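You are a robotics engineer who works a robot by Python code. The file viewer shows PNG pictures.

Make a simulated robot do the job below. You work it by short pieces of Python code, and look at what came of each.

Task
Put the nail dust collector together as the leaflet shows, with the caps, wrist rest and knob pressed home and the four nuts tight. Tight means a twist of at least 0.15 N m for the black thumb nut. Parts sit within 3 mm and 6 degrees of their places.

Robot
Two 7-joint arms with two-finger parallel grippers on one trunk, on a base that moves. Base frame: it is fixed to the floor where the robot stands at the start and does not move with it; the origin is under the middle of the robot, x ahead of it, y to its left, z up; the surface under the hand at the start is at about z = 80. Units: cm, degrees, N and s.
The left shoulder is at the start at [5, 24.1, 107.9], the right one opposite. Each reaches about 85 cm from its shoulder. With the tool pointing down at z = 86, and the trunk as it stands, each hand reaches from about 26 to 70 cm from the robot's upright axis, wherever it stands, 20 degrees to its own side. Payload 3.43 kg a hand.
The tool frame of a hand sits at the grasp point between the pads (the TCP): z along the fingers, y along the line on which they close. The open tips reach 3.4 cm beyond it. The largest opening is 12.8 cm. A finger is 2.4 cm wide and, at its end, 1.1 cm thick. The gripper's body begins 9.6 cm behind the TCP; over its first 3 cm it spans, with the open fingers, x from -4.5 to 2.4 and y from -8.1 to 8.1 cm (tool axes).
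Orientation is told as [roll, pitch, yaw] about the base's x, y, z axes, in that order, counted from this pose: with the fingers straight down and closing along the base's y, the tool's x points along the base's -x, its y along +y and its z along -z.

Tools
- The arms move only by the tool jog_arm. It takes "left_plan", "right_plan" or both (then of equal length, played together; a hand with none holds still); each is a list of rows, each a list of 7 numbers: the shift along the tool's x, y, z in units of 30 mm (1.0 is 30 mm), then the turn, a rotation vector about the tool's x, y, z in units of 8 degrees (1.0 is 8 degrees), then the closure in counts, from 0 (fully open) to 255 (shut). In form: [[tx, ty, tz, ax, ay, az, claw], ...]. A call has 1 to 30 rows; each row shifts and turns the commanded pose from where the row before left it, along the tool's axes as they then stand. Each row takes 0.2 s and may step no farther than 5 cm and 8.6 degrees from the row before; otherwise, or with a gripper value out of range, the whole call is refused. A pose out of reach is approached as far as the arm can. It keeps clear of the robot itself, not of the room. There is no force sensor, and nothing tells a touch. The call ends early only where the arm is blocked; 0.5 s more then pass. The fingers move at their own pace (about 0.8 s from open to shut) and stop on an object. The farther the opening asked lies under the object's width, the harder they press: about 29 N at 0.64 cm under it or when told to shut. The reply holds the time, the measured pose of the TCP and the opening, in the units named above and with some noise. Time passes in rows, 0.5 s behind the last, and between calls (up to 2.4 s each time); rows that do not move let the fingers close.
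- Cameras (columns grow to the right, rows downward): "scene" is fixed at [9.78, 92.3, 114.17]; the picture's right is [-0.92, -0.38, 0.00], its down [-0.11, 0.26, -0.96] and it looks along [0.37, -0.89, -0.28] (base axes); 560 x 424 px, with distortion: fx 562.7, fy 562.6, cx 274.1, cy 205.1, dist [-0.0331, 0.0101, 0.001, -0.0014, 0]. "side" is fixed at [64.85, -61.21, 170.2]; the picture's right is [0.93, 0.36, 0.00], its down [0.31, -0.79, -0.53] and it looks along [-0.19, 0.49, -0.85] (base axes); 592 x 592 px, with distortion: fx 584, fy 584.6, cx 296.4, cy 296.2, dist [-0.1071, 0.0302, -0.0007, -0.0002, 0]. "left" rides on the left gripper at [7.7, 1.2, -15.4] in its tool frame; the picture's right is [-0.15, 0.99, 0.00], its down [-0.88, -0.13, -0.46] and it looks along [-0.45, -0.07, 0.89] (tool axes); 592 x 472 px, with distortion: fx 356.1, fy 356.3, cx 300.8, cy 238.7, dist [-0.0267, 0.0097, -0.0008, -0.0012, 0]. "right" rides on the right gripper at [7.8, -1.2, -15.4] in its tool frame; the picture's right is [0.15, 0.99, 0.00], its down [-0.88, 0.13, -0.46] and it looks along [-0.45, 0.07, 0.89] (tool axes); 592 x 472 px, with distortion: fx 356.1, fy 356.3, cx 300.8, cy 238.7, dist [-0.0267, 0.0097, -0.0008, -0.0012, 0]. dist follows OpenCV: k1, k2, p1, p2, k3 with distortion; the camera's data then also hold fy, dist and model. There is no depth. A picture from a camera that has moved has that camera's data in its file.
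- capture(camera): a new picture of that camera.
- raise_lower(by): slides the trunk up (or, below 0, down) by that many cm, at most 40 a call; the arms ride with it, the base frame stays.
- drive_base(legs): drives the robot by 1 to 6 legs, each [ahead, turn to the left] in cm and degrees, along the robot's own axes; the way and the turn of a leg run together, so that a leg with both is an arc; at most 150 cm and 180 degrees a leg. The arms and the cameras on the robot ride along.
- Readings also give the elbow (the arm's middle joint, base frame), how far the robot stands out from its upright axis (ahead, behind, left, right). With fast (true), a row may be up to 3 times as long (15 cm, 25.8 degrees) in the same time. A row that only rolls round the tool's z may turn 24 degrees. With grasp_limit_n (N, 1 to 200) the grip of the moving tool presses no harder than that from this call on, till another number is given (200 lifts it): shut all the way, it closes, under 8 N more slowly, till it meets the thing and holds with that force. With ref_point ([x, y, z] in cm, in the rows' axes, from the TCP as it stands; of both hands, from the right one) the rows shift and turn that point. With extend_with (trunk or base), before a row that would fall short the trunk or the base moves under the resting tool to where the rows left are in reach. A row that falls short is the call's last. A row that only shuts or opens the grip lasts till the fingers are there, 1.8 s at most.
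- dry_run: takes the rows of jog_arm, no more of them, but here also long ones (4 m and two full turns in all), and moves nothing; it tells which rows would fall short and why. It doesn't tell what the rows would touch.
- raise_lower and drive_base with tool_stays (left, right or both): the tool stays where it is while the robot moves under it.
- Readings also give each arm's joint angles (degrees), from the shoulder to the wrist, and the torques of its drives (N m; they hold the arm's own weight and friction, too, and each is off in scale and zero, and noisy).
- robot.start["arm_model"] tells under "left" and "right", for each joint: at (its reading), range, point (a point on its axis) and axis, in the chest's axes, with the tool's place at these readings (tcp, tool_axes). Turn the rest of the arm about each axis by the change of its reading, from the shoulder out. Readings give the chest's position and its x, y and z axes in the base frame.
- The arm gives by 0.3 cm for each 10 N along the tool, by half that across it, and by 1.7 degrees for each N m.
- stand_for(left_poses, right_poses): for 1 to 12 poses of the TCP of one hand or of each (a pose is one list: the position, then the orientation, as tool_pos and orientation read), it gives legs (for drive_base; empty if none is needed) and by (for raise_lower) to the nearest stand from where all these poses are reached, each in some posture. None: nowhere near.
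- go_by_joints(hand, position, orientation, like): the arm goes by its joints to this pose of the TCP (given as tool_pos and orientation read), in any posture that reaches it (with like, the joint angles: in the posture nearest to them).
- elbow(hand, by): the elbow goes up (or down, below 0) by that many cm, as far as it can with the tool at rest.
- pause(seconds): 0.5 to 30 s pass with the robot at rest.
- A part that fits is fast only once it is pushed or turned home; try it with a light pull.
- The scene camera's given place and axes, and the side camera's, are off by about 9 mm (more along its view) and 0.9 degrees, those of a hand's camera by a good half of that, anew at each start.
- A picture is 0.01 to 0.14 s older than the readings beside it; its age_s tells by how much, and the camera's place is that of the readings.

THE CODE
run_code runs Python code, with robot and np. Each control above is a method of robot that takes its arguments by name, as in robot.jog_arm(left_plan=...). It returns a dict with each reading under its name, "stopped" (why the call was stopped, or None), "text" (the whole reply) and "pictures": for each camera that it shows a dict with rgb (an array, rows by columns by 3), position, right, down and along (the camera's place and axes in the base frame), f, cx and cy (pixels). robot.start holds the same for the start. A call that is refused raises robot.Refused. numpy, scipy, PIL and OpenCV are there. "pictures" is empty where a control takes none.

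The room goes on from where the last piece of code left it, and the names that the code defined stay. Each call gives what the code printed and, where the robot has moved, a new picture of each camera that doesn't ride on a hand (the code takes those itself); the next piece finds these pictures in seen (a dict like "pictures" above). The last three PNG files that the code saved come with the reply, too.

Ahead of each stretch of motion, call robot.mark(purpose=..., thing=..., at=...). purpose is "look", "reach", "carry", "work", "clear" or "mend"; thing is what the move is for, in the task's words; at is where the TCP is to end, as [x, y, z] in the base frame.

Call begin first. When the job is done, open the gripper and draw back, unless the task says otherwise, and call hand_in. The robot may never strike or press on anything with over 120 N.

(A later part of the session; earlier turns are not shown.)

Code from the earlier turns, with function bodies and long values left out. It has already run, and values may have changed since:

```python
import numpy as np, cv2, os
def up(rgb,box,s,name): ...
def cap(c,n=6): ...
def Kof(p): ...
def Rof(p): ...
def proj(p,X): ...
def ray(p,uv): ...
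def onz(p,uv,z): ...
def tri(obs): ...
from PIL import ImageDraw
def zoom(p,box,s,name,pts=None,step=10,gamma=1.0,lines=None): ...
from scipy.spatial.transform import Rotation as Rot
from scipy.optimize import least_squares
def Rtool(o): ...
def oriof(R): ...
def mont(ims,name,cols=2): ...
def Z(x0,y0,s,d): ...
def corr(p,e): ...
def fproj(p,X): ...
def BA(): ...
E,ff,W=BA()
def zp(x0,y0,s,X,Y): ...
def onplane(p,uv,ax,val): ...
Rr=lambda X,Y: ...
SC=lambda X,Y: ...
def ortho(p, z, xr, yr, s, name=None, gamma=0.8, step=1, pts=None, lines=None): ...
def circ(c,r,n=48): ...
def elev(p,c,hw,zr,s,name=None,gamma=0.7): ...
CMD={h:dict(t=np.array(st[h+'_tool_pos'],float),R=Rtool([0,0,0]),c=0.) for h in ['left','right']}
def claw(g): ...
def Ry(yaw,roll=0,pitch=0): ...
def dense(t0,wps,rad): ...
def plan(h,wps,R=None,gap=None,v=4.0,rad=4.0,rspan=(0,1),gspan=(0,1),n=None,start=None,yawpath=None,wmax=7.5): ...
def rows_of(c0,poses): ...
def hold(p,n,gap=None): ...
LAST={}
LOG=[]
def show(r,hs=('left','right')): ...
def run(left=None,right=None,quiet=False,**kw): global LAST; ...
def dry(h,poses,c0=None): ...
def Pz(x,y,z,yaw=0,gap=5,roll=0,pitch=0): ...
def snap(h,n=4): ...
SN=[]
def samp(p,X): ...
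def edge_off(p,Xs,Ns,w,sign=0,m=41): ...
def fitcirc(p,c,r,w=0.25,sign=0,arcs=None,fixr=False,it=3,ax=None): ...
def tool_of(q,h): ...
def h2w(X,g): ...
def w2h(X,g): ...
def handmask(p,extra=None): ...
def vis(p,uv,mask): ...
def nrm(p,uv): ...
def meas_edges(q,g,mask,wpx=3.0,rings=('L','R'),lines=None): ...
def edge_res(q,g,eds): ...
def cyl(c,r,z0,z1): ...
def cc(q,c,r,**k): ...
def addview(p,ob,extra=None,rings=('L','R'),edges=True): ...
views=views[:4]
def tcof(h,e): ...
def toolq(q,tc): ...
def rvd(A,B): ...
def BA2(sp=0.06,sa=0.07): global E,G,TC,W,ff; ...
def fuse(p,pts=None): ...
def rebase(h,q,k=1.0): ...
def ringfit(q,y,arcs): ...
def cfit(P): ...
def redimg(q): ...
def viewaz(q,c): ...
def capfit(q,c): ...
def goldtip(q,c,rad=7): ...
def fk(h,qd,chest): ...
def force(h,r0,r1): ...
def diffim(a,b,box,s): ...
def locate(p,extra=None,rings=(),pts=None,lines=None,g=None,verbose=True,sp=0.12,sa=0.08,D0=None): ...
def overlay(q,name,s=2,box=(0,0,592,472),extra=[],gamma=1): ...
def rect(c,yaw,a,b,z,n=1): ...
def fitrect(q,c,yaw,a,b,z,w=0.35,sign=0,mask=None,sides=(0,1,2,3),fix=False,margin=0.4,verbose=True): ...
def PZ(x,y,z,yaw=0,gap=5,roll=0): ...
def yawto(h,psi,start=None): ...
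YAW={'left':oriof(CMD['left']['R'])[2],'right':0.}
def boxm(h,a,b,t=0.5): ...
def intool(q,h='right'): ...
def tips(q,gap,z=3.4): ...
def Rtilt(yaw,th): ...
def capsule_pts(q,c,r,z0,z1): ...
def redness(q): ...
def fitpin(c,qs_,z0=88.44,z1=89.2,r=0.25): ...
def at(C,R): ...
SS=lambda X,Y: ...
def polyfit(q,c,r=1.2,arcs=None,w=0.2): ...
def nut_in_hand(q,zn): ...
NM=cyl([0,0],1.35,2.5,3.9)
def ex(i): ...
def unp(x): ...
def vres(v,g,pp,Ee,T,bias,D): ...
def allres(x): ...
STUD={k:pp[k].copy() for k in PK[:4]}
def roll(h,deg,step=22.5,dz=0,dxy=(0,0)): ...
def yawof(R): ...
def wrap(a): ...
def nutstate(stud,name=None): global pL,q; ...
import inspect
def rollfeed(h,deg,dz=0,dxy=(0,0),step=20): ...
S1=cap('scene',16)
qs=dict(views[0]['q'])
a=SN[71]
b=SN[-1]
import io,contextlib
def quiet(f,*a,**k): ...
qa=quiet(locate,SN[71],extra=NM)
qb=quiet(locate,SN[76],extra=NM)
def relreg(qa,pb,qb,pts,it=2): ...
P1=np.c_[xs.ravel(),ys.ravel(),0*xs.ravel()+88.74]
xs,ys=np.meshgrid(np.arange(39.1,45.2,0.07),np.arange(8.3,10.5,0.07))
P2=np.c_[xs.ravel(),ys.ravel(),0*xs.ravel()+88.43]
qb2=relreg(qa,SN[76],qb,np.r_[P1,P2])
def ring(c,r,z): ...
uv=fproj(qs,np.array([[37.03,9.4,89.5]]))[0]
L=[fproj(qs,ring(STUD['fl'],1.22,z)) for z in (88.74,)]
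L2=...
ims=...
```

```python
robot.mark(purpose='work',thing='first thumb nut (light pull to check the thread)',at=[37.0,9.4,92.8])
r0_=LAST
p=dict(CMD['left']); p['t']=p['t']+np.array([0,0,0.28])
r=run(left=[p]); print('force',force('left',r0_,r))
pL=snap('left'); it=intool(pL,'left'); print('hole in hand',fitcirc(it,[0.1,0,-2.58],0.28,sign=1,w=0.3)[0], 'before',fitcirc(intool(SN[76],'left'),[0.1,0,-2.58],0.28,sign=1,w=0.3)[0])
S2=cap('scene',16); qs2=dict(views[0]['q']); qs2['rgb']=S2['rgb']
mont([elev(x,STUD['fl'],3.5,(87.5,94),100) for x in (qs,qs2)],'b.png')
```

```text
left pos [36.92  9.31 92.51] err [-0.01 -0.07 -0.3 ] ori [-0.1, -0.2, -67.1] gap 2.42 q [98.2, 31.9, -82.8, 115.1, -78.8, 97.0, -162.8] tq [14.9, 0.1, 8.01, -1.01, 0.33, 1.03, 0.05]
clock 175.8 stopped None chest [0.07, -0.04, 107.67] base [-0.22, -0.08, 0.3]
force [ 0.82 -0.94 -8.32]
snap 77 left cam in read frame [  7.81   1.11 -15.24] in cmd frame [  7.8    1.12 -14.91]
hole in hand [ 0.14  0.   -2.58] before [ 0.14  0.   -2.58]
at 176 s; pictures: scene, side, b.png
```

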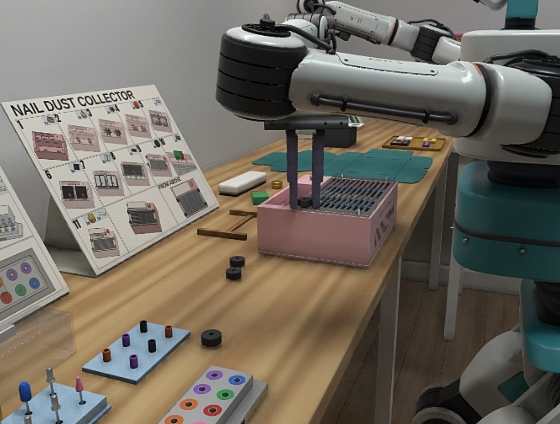

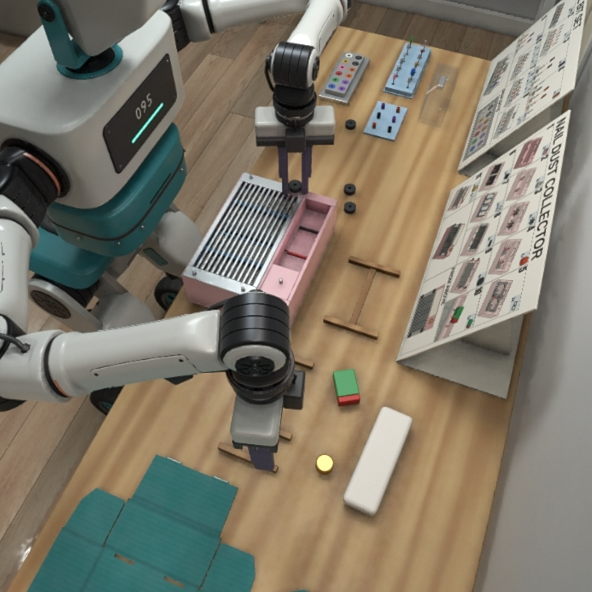

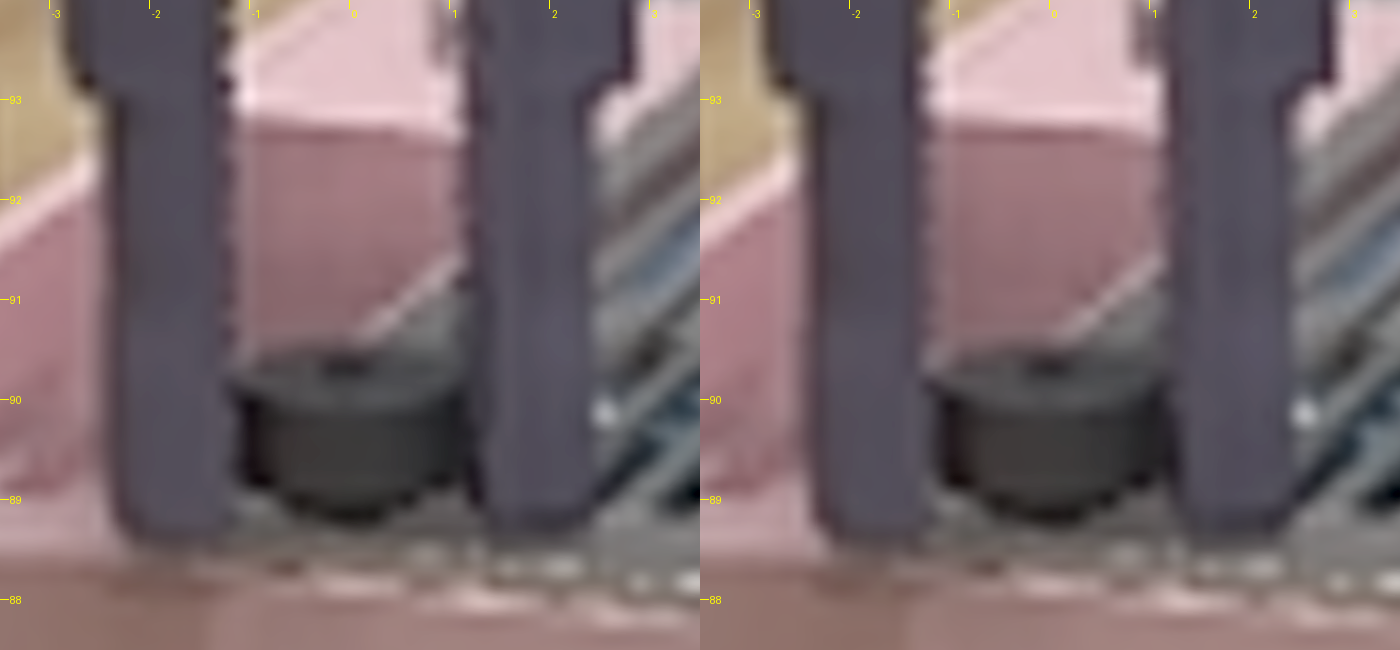

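```python
robot.mark(purpose='work',thing='first thumb nut',at=[37.0,9.4,92.7])
r1_=LAST
r=run(left=hold(CMD['left'],1,gap=3.3)); print('force',force('left',r1_,r))
pL=snap('left'); it=intool(pL,'left'); print('hole in hand',fitcirc(it,[0.1,0,-2.58],0.28,sign=1,w=0.3)[0])
S3=cap('scene',16); qs3=dict(views[0]['q']); qs3['rgb']=S3['rgb']
mont([elev(x,STUD['fl'],3.5,(87.5,94),100) for x in (qs,qs3)],'b.png')
```

```text
left pos [36.97  9.39 92.68] err [ 0.04  0.01 -0.13] ori [-0.1, 0.1, -67.3] gap 3.34 q [98.6, 31.8, -83.6, 114.9, -78.6, 96.8, -163.0] tq [13.94, -0.14, 7.85, -0.87, 0.13, 0.23, 0.13]
clock 176.6 stopped None chest [-0.1, 0.02, 107.93] base [-0.22, -0.07, 0.3]
force [-1.14  3.19  3.04]
snap 78 left cam in read frame [  7.81   1.12 -15.27] in cmd frame [  7.76   1.23 -15.15]
hole in hand [ 0.21  0.02 -2.58]
at 177 s; pictures: scene, side, b.png
```

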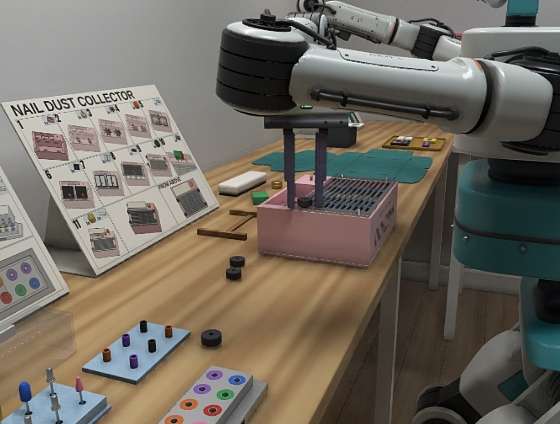

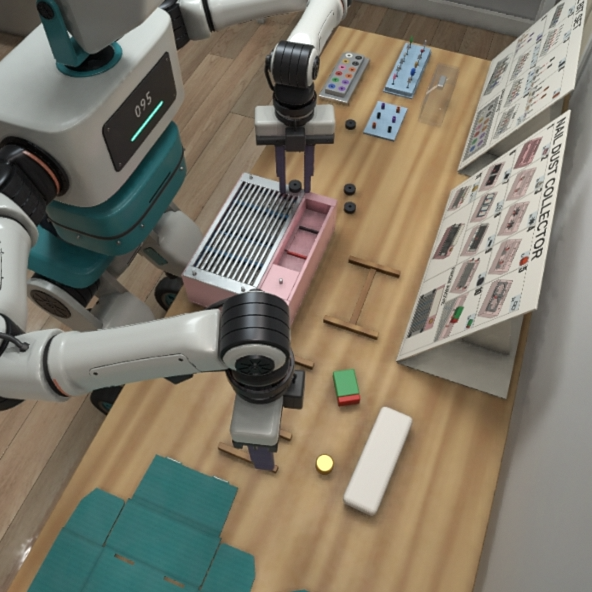

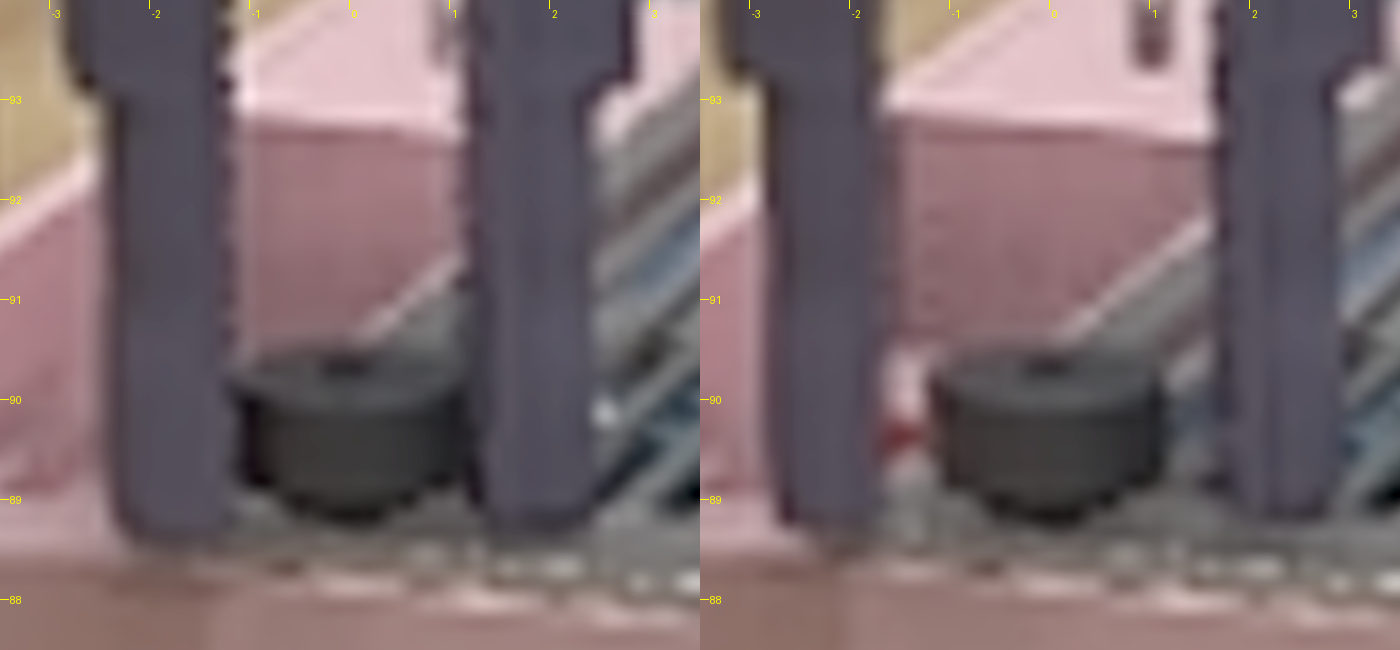

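```python
def rolls(c,deg,step=23.6,claw_=None,ease=True):
    n=int(np.ceil(abs(deg)/step-1e-9))
    return [dict(t=c['t'],R=c['R']@Rot.from_rotvec([0,0,np.radians(deg*(k+1)/n)]).as_matrix(),c=c['c'] if claw_ is None else claw_) for k in range(n)]
def stroke(h,back,fwd,opened=False,gap=3.3):
    c=dict(CMD[h]); P=[]
    if not opened: P+=hold(c,1,gap=gap); c=P[-1]
    P+=rolls(c,-back); c=dict(P[-1]); c['c']=255.0; P+=[c]
    P+=rolls(c,fwd); YAW[h]+=back-fwd
    return P
r=run(left=stroke('left',330,330,opened=True),grasp_limit_n=12)
pL=snap('left'); it=intool(pL,'left'); c=fitcirc(it,[0.1,0,-2.58],0.28,sign=1,w=0.3)[0]; print('hole in hand',c,'phase',polyfit(it,c,arcs=[(-60,60)],w=0.15)[1])
S4=cap('scene',16); qs4=dict(views[0]['q']); qs4['rgb']=S4['rgb']
mont([elev(x,STUD['fl'],3.5,(87.5,94),100) for x in (qs,qs4)],'b.png')
```

```text
left pos [37.    9.34 92.68] err [ 0.07 -0.04 -0.13] ori [-0.2, 0.0, -67.1] gap 2.36 q [98.4, 31.7, -83.3, 114.7, -78.5, 97.0, -163.0] tq [12.76, 0.12, 7.6, -0.68, -0.04, 0.04, -0.02]
clock 183.9 stopped None chest [-0.1, 0.01, 107.88] base [-0.22, -0.08, 0.3]
snap 79 left cam in read frame [  7.8    1.15 -15.27] in cmd frame [  7.73   1.26 -15.14]
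hole in hand [ 0.13  0.01 -2.58] phase 29.0
at 184 s; pictures: scene, side, b.png
```

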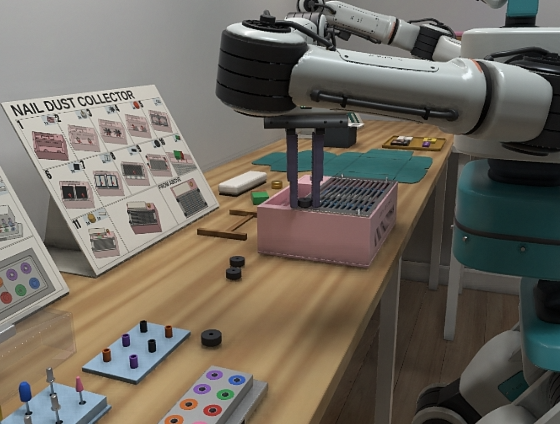

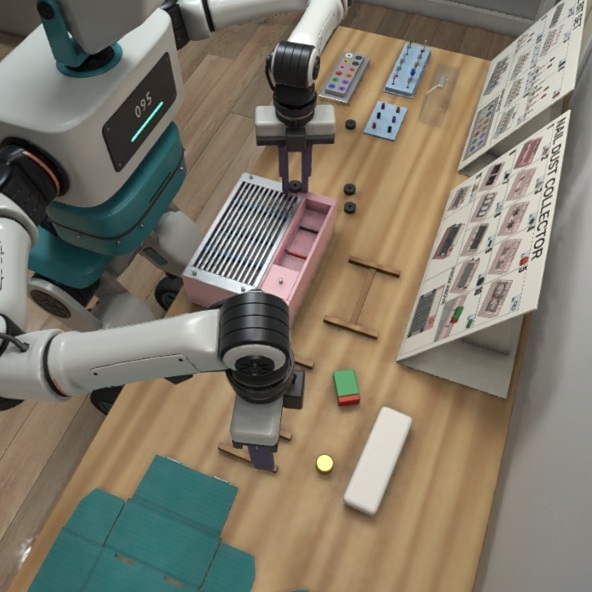

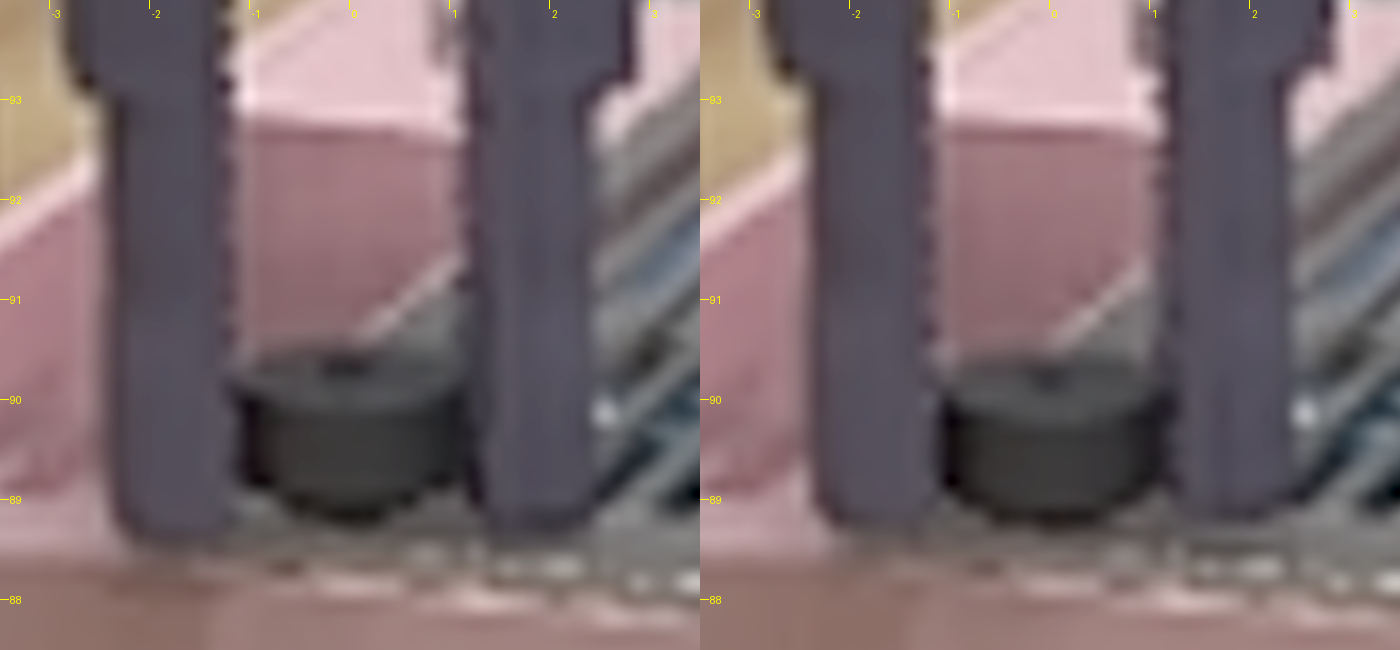

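```python
SQ=[qs,qs4]
def after(stud,name='b.png',h='left'):
    pL=snap(h); it=intool(pL,h); c=fitcirc(it,[0.05,0,-2.58],0.28,sign=1,w=0.3)[0]; print('hole in hand',c,'phase',polyfit(it,c,arcs=[(-60,60)],w=0.15)[1],'lag',round(wrap(LAST[h+'_orientation'][2]-yawof(CMD[h]['R'])),2),'tq7',LAST[h+'_joint torques'][6])
    S=cap('scene',16); q_=dict(views[0]['q']); q_['rgb']=S['rgb']; SQ.append(q_)
    mont([elev(x,STUD[stud],2.3,(87.8,91.5),100) for x in SQ[-6:]],name,cols=3)
for k in range(2):
    r=run(left=stroke('left',330,330),grasp_limit_n=12); after('fl')
```

```text
left pos [36.99  9.4  92.61] err [ 0.06  0.02 -0.2 ] ori [0.0, -0.3, -67.0] gap 2.28 q [97.8, 32.0, -83.0, 115.2, -79.3, 96.9, -162.7] tq [14.3, 0.86, 8.37, -1.01, 0.07, 0.64, -0.1]
clock 192.0 stopped None chest [0.02, -0.07, 108.11] base [-0.22, -0.08, 0.3]
snap 80 left cam in read frame [  7.58   1.19 -15.37] in cmd frame [  7.66   1.25 -15.13]
hole in hand [ 0.05  0.01 -2.58] phase 4.0 lag -0.0 tq7 -0.1
left pos [36.97  9.48 92.56] err [ 0.04  0.1  -0.25] ori [-0.1, 0.0, -66.8] gap 2.38 q [98.3, 31.8, -82.9, 114.9, -78.7, 97.2, -162.7] tq [13.78, -0.1, 7.51, -1.16, 0.15, 0.02, 0.05]
clock 200.3 stopped None chest [0.04, 0.06, 107.86] base [-0.22, -0.08, 0.3]
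snap 81 left cam in read frame [  7.67   1.11 -15.43] in cmd frame [  7.75   1.18 -15.18]
hole in hand [ 0.04  0.01 -2.58] phase 29.0 lag 0.2 tq7 0.05
at 200 s; pictures: scene, side, b.png
```

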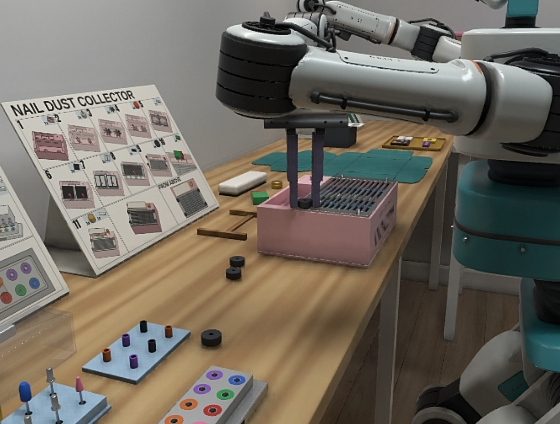

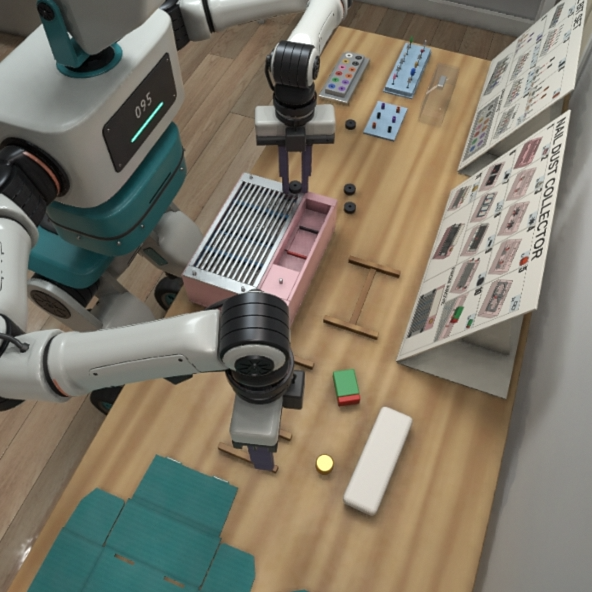

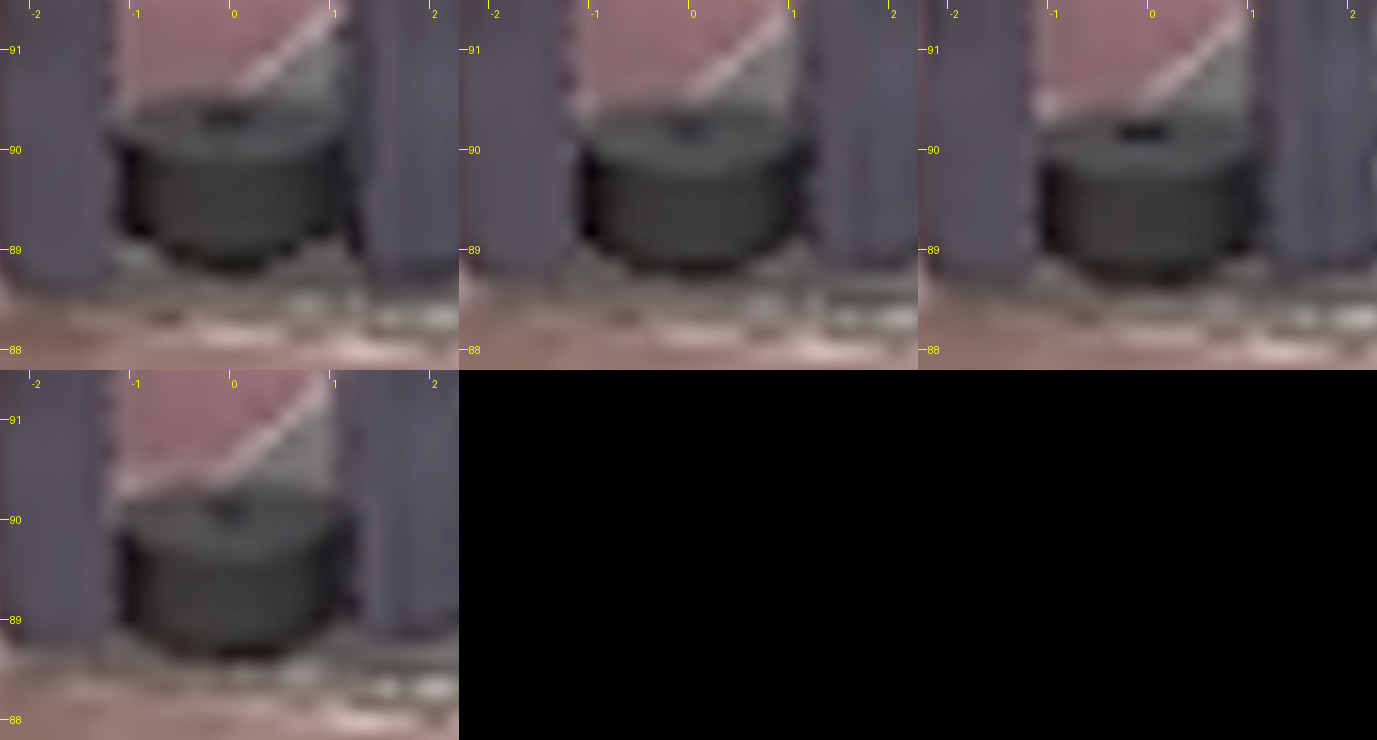

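```python
p=dict(CMD['left']); 
P=hold(p,1,gap=3.3); run(left=P,quiet=True)
c=dict(CMD['left']); 
# the rewind's first row also lowers the hand 1.5 mm, to follow the nut
c1=dict(t=c['t']+np.array([0,0,-0.15]),R=c['R']@Rot.from_rotvec([0,0,np.radians(-8)]).as_matrix(),c=c['c'])
P=[c1]+rolls(c1,-322); c=dict(P[-1]); c['c']=255.0; P+=[c]+rolls(c,330)
r=run(left=P,grasp_limit_n=12); after('fl')
q=locate(SN[-1],extra=NM); overlay(q,'n1.png',s=1.5)
```

```text
left pos [37.05  9.18 92.49] err [ 0.12 -0.2  -0.17] ori [0.0, 0.0, -67.3] gap 2.29 q [97.5, 31.6, -82.8, 114.9, -79.6, 97.4, -162.8] tq [13.96, -1.2, 7.5, -0.39, 0.56, -0.2, 0.11]
clock 209.0 stopped None chest [-0.03, 0.13, 108.15] base [-0.22, -0.08, 0.3]
snap 82 left cam in read frame [  7.77   1.17 -15.35] in cmd frame [  7.53   1.24 -15.18]
hole in hand [-0.03 -0.   -2.58] phase 25.0 lag -0.3 tq7 0.11
locate n 31 med 0.18 D [ 0.   -0.09  0.07  0.06  0.1   0.03] tool [37.1   9.28 92.42] [  0.1    0.06 -67.26] t-cmd [ 0.17 -0.11 -0.24] t-read [ 0.05  0.1  -0.07]
at 209 s; pictures: scene, side, b.png, n1.png
```

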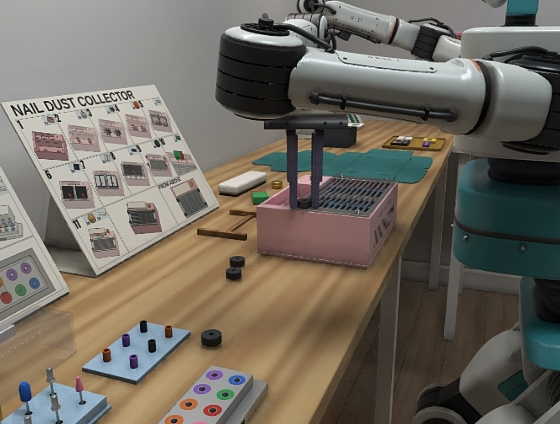

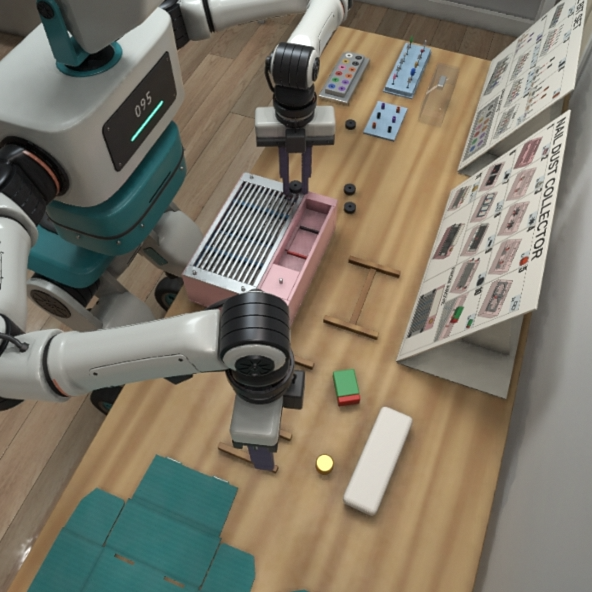

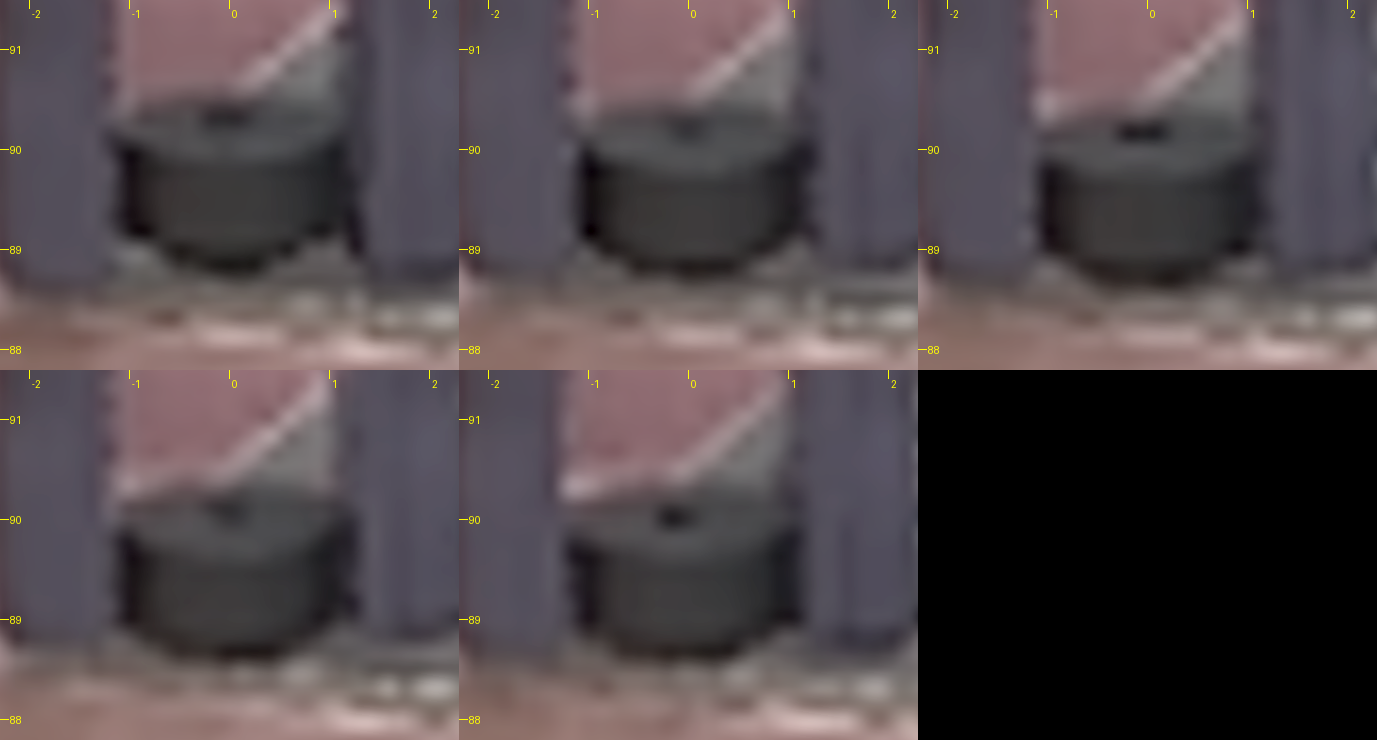

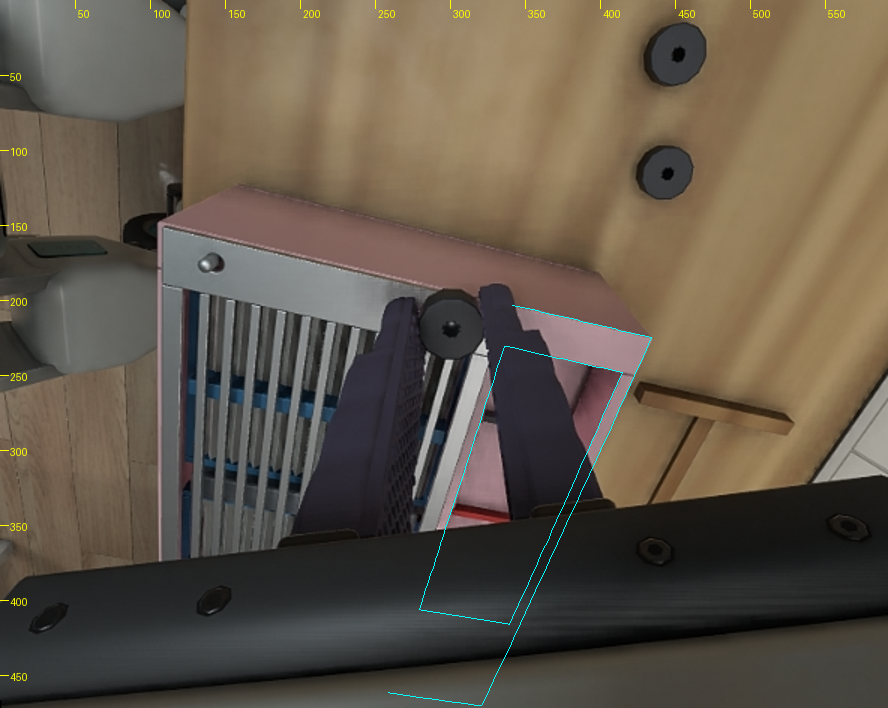

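```python
def regrip(h,back,dt=(0,0,0),gap=3.3):
    P=hold(CMD[h],1,gap=gap); c=P[-1]; a=0
    if any(dt):
        c=dict(t=c['t']+np.array(dt),R=c['R']@Rot.from_rotvec([0,0,np.radians(-8)]).as_matrix(),c=c['c']); P=P+[c]; a=8
    P=P+rolls(c,-(back-a)); c=dict(P[-1]); c['c']=255.0; YAW[h]+=back
    return P+[c]
def sense(h='left'):
    p=quiet(snap,h); it=intool(p,h); c=fitcirc(it,[0.0,0,-2.7],0.28,sign=1,w=0.3)[0]
    ph=polyfit(it,c,arcs=[(-62,62),(118,242)],w=0.12)[1]; ph=(ph+15)%30-15
    lag=wrap(LAST[h+'_orientation'][2]-yawof(CMD[h]['R'])); tq=LAST[h+'_joint torques'][6]
    print('#',len(SN)-1,'turned',TURN,'yaw',YAW[h],'hole',c[:2],'phase',ph,'lag %.2f'%lag,'tq7',tq,'gap',LAST[h+'_finger_gap'],'err',np.array(LAST[h+'_tool_pos'])-CMD[h]['t'],'q7',LAST[h+'_joint angles'][6])
    return ph,lag,tq
TURN=1820
P=regrip('left',330,dt=(0,0,0.15))
for k in range(3):
    c=P[-1] if P else CMD['left']
    r=run(left=P+rolls(c,110,step=22),grasp_limit_n=12,quiet=True); P=[]; YAW['left']-=110; TURN+=110
    ph,lag,tq=sense()
    if tq<-0.15 or abs(ph)>7 or lag>0.5: break
else: after('fl')
```

```text
# 83 turned 1930 yaw 153 hole [-0.02 -0.  ] phase 9.0 lag -0.10 tq7 -0.19 gap 2.29 err [0.16 0.08 0.01] q7 53.7
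at 216 s; pictures: scene, side
```

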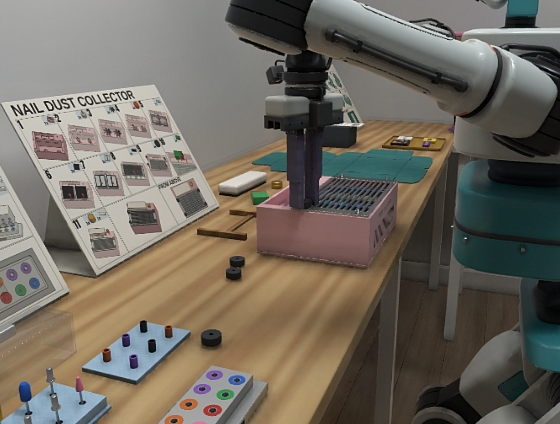

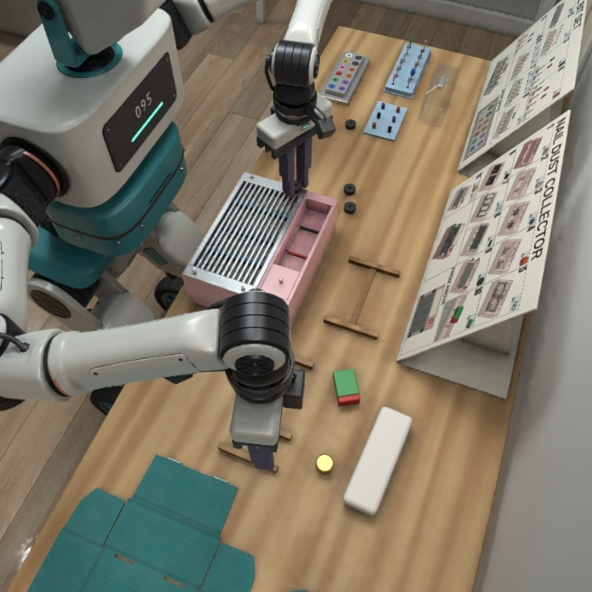

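```python
ims=[]
for i in range(78,len(SN)):
    p=SN[i]; it=intool(p,'left'); im=ortho(it,-2.2,2.2,-2.2,2.2,-2.65,100) if False else zoom(p,(268,182,334,250),7,None,gamma=0.5,step=10); ImageDraw.Draw(im).text((150,450),str(i),fill=(255,0,0)); ims.append(im)
mont(ims,'a.png',cols=3)
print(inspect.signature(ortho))
r=robot.capture(camera='left'); print({k:v for k,v in r.items() if k not in('pictures','text')})
for r_,c_ in LOG[-14:]: print(r_['clock'],r_['left_joint torques'][6],r_['left_finger_gap'],round(wrap(r_['left_orientation'][2]-yawof(c_['left']['R'])),2),r_['left_joint angles'][6])
```

```text
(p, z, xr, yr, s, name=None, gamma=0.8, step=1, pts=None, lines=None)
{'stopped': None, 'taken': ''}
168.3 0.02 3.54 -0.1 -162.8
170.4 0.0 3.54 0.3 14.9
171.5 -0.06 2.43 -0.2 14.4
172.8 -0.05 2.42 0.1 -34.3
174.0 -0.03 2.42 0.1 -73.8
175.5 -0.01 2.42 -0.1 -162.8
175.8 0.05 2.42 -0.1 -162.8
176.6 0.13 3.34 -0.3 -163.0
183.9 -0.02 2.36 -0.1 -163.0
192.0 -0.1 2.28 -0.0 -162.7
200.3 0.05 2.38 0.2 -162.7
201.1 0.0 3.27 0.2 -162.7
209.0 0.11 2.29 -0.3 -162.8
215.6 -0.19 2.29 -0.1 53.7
at 216 s; pictures: a.png
```

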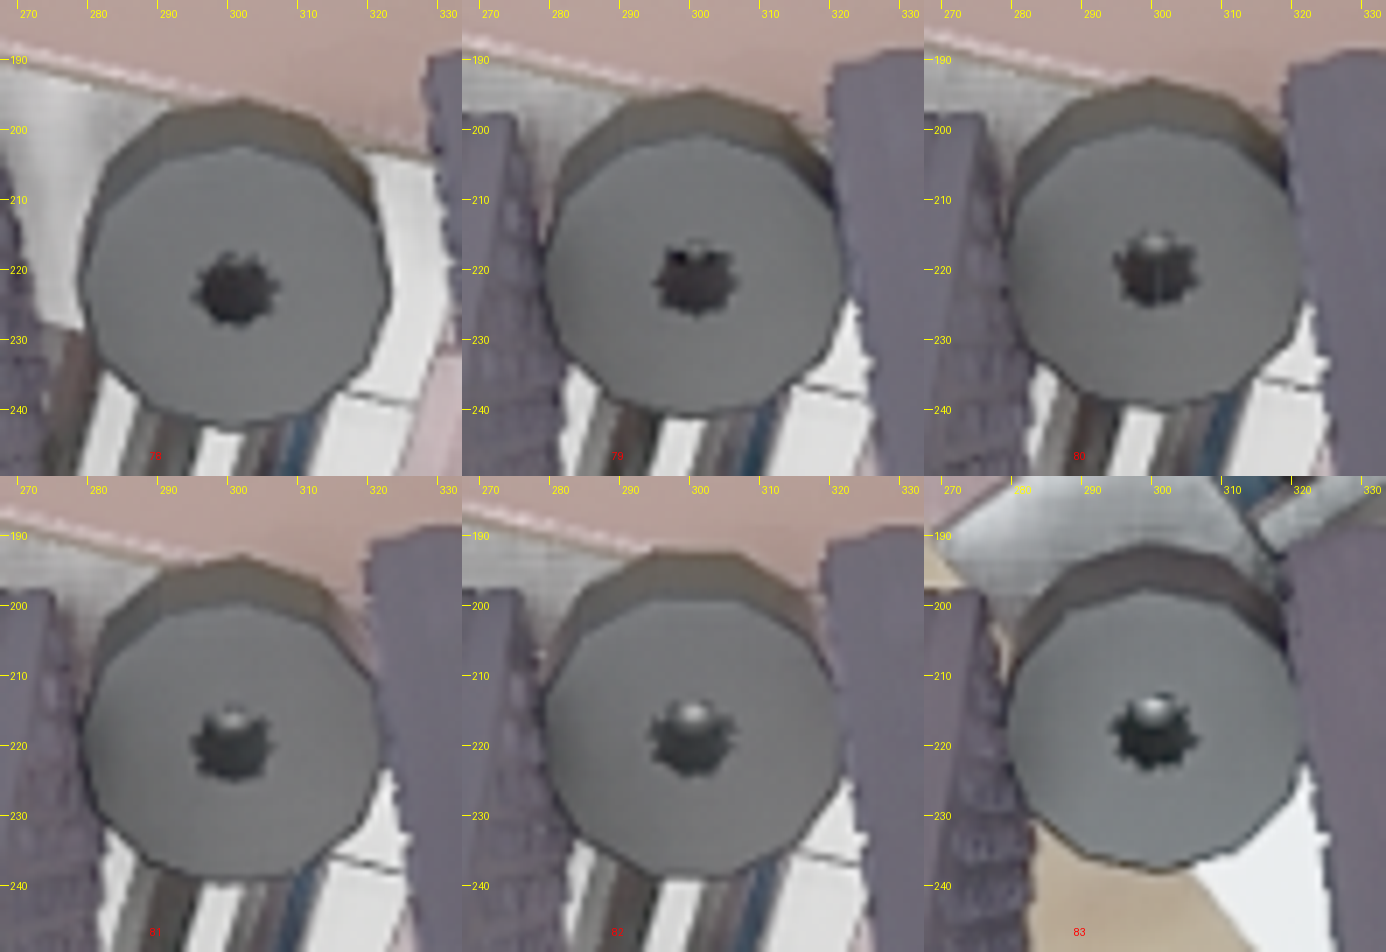

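```python
r=run(left=rolls(CMD['left'],15,step=7.5),quiet=True); YAW['left']-=15; TURN+=15
sense()
mont([zoom(p,(268,182,334,250),7,None,gamma=0.5,step=10) for p in SN[-2:]],'a.png')
```

```text
# 84 turned 1945 yaw 138 hole [0.02 0.  ] phase -7.0 lag 0.10 tq7 -0.08 gap 2.42 err [0.18 0.07 0.02] q7 39.6
at 217 s; pictures: scene, side, a.png
```

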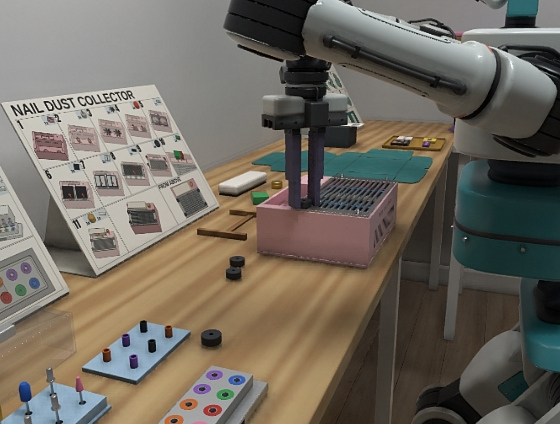

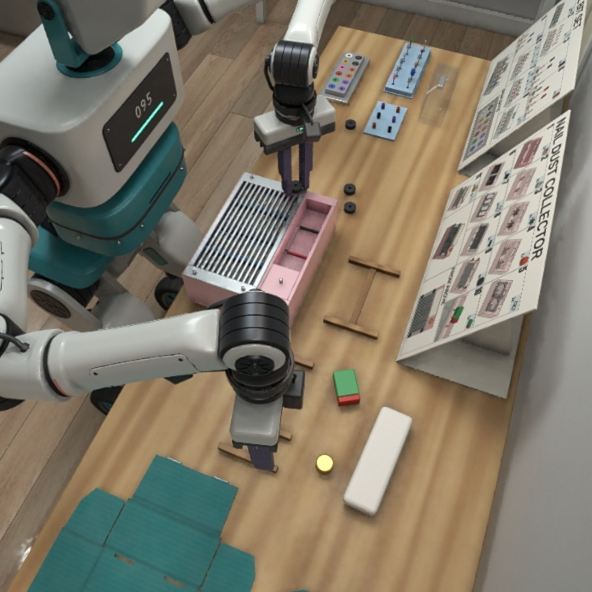

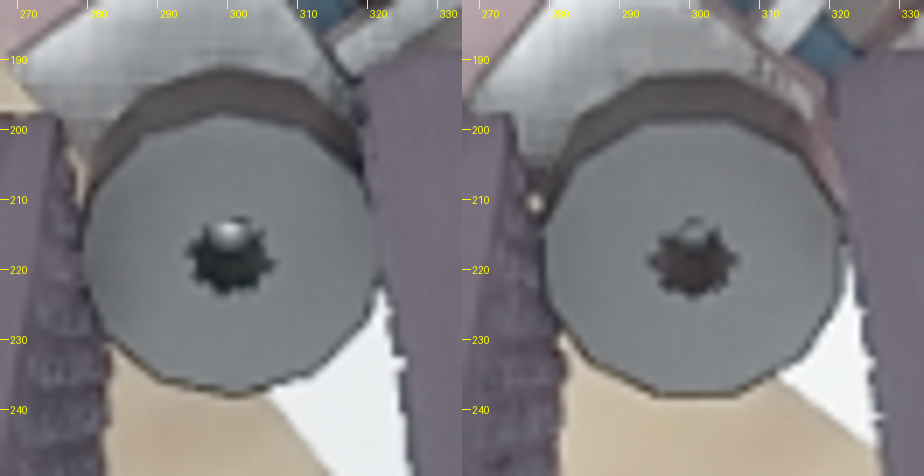

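```python
r=run(left=hold(CMD['left'],2)+rolls(CMD['left'],20,step=5),quiet=True,grasp_limit_n=22); YAW['left']-=20; TURN+=20
sense()
q=locate(SN[-1],extra=NM); overlay(q,'n1.png',s=1.5)
mont([zoom(p,(268,182,334,250),7,None,gamma=0.5,step=10) for p in SN[-2:]],'a.png')
```

```text
# 85 turned 1965 yaw 118 hole [0.12 0.01] phase 14.0 lag 0.30 tq7 -0.03 gap 2.34 err [ 0.1   0.03 -0.05] q7 20.2
locate n 83 med 0.24 D [ 0.02 -0.1  -0.03 -0.05 -0.08  0.05] tool [37.07  9.3  92.83] [ -0.34  -0.   118.36] t-cmd [ 0.14 -0.08  0.02] t-read [ 0.04 -0.11  0.07]
at 218 s; pictures: scene, side, n1.png, a.png
```

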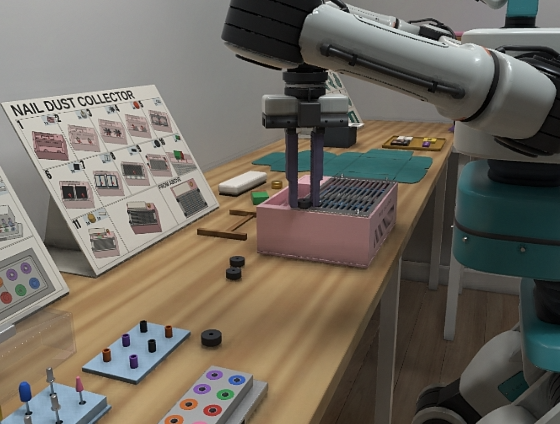

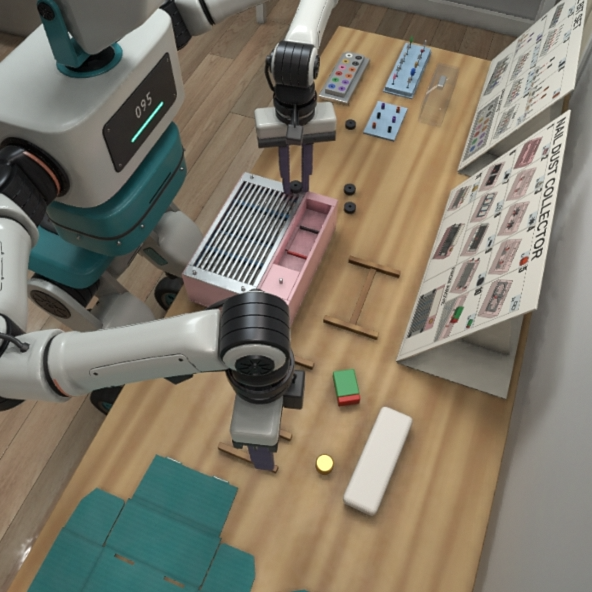

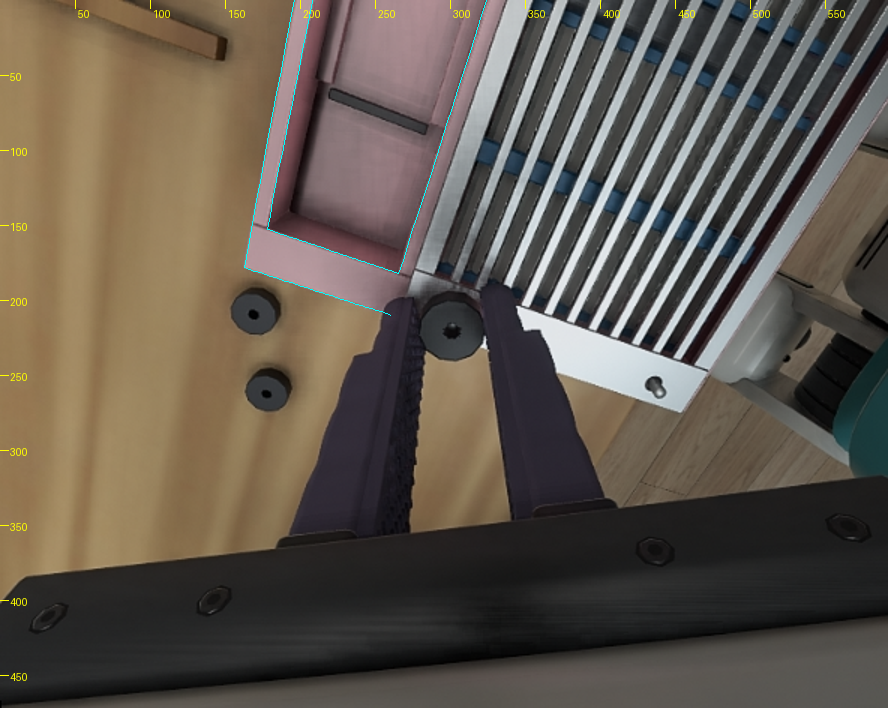

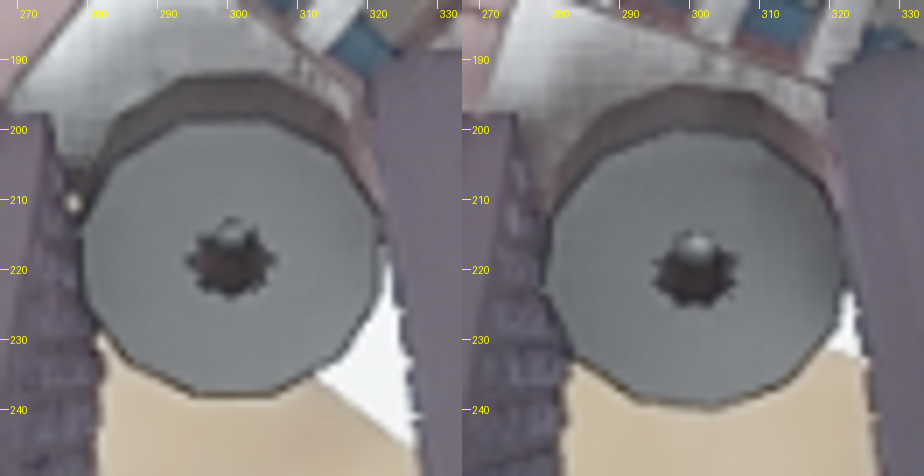

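```python
def avg(h,n=8):
    global LAST
    T=[];Lg=[];Gp=[]
    for k in range(n):
        r=robot.pause(seconds=0.5); T.append(r[h+'_joint torques'][6]); Lg.append(wrap(r[h+'_orientation'][2]-yawof(CMD[h]['R']))); Gp.append(r[h+'_finger_gap']); LAST=r
    print('tq7',T,'mean %.3f'%np.mean(T)); print('lag',np.round(Lg,2),'mean %.2f'%np.mean(Lg),'gap',Gp,'clock',r['clock'])
avg('left',6)
for h in('left','right'):
    T=np.array([r_[h+'_joint torques'][6] for r_,c_ in LOG]); print(h,np.round(np.percentile(T,[10,25,50,75,90]),2))
print([ (r_['clock'],r_['left_joint torques'][6]) for r_,c_ in LOG[-30:]])
```

```text
tq7 [-0.07, 0.13, 0.06, 0.02, 0.07, 0.01] mean 0.037
lag [-0.2 -0.2 -0.2 -0.2 -0.2 -0.2] mean -0.20 gap [2.34, 2.34, 2.34, 2.34, 2.34, 2.34] clock 221.3
left [-0.05 -0.01  0.01  0.05  0.08]
right [0.02 0.04 0.05 0.07 0.08]
[(143.7, 0.03), (147.4, 0.03), (149.1, 0.0), (150.2, 0.0), (151.2, 0.0), (155.5, -0.01), (157.9, 0.02), (160.6, -0.02), (161.3, -0.01), (162.3, 0.1), (162.9, -0.12), (164.2, -0.07), (166.0, -0.02), (167.8, -0.02), (168.3, 0.02), (170.4, 0.0), (171.5, -0.06), (172.8, -0.05), (174.0, -0.03), (175.5, -0.01), (175.8, 0.05), (176.6, 0.13), (183.9, -0.02), (192.0, -0.1), (200.3, 0.05), (201.1, 0.0), (209.0, 0.11), (215.6, -0.19), (216.7, -0.08), (218.2, -0.03)]
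at 221 s; pictures: scene, side
```

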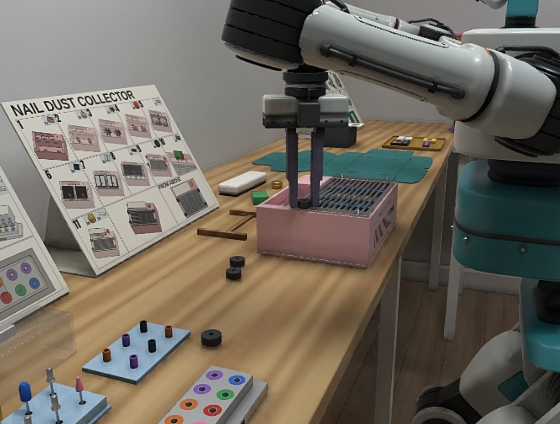

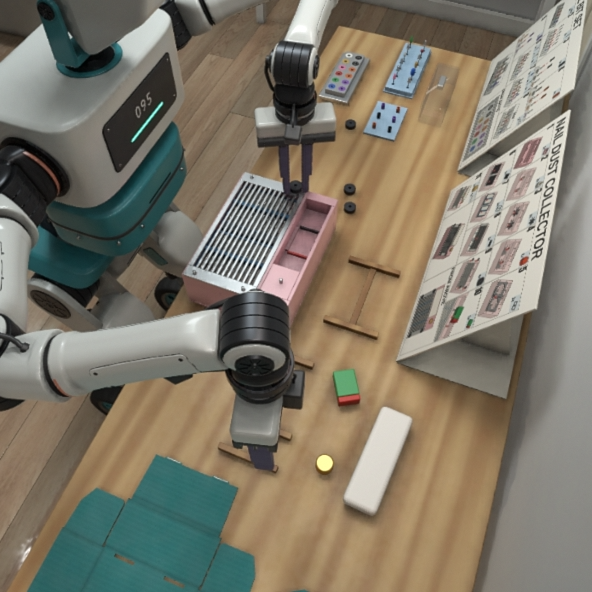

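```python
S=cap('scene',20); q_=dict(views[0]['q']); q_['rgb']=S['rgb']; SQ.append(q_)
mont([elev(x,STUD['fl'],3.2,(87.8,92),100,gamma=0.55) for x in (SQ[0],SQ[-3],SQ[-2],SQ[-1])],'b.png',cols=2)
sense()
zoom(SN[-1],(240,170,360,270),9,'a.png',gamma=0.5)
print(LAST['text'])
```

```text
# 86 turned 1965 yaw 118 hole [0.12 0.01] phase 14.0 lag -0.20 tq7 0.01 gap 2.34 err [ 0.1   0.04 -0.06] q7 19.7
clock: 221.3
left_tool_pos: [37.03, 9.42, 92.75]
left_orientation: [-0.2, 0.1, 117.8]
left_finger_gap: 2.34
left_joint angles: [109.7, 31.8, -95.4, 114.8, -72.9, 87.8, 19.7]
left_joint torques: [11.58, -1.23, 7.31, -0.49, 0.68, -0.48, 0.01]
left_elbow: [30.79, 38.65, 116.85]
right_tool_pos: [51.87, -38.19, 99.92]
right_orientation: [-0.1, -0.1, 15.2]
right_finger_gap: 7.21
right_joint angles: [108.9, 51.9, -90.6, 73.5, -82.8, 106.8, -172.6]
right_joint torques: [12.18, -2.82, 5.72, -0.64, 0.03, 0.02, 0.05]
right_elbow: [24.64, -47.55, 114.64]
trunk travel left (down, up): [-25.0, 15.1]
robot x, y, heading: [-0.22, -0.08, 0.3]
stands out: [56.6, 28.0, 44.7, 53.1]
chest position: [0.03, 0.03, 107.95]
chest axes: [[1.0, 0.0, -0.0001], [0.0, 1.0, -0.0002], [0.0001, 0.0002, 1.0]]
at 221 s; pictures: b.png, a.png
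```

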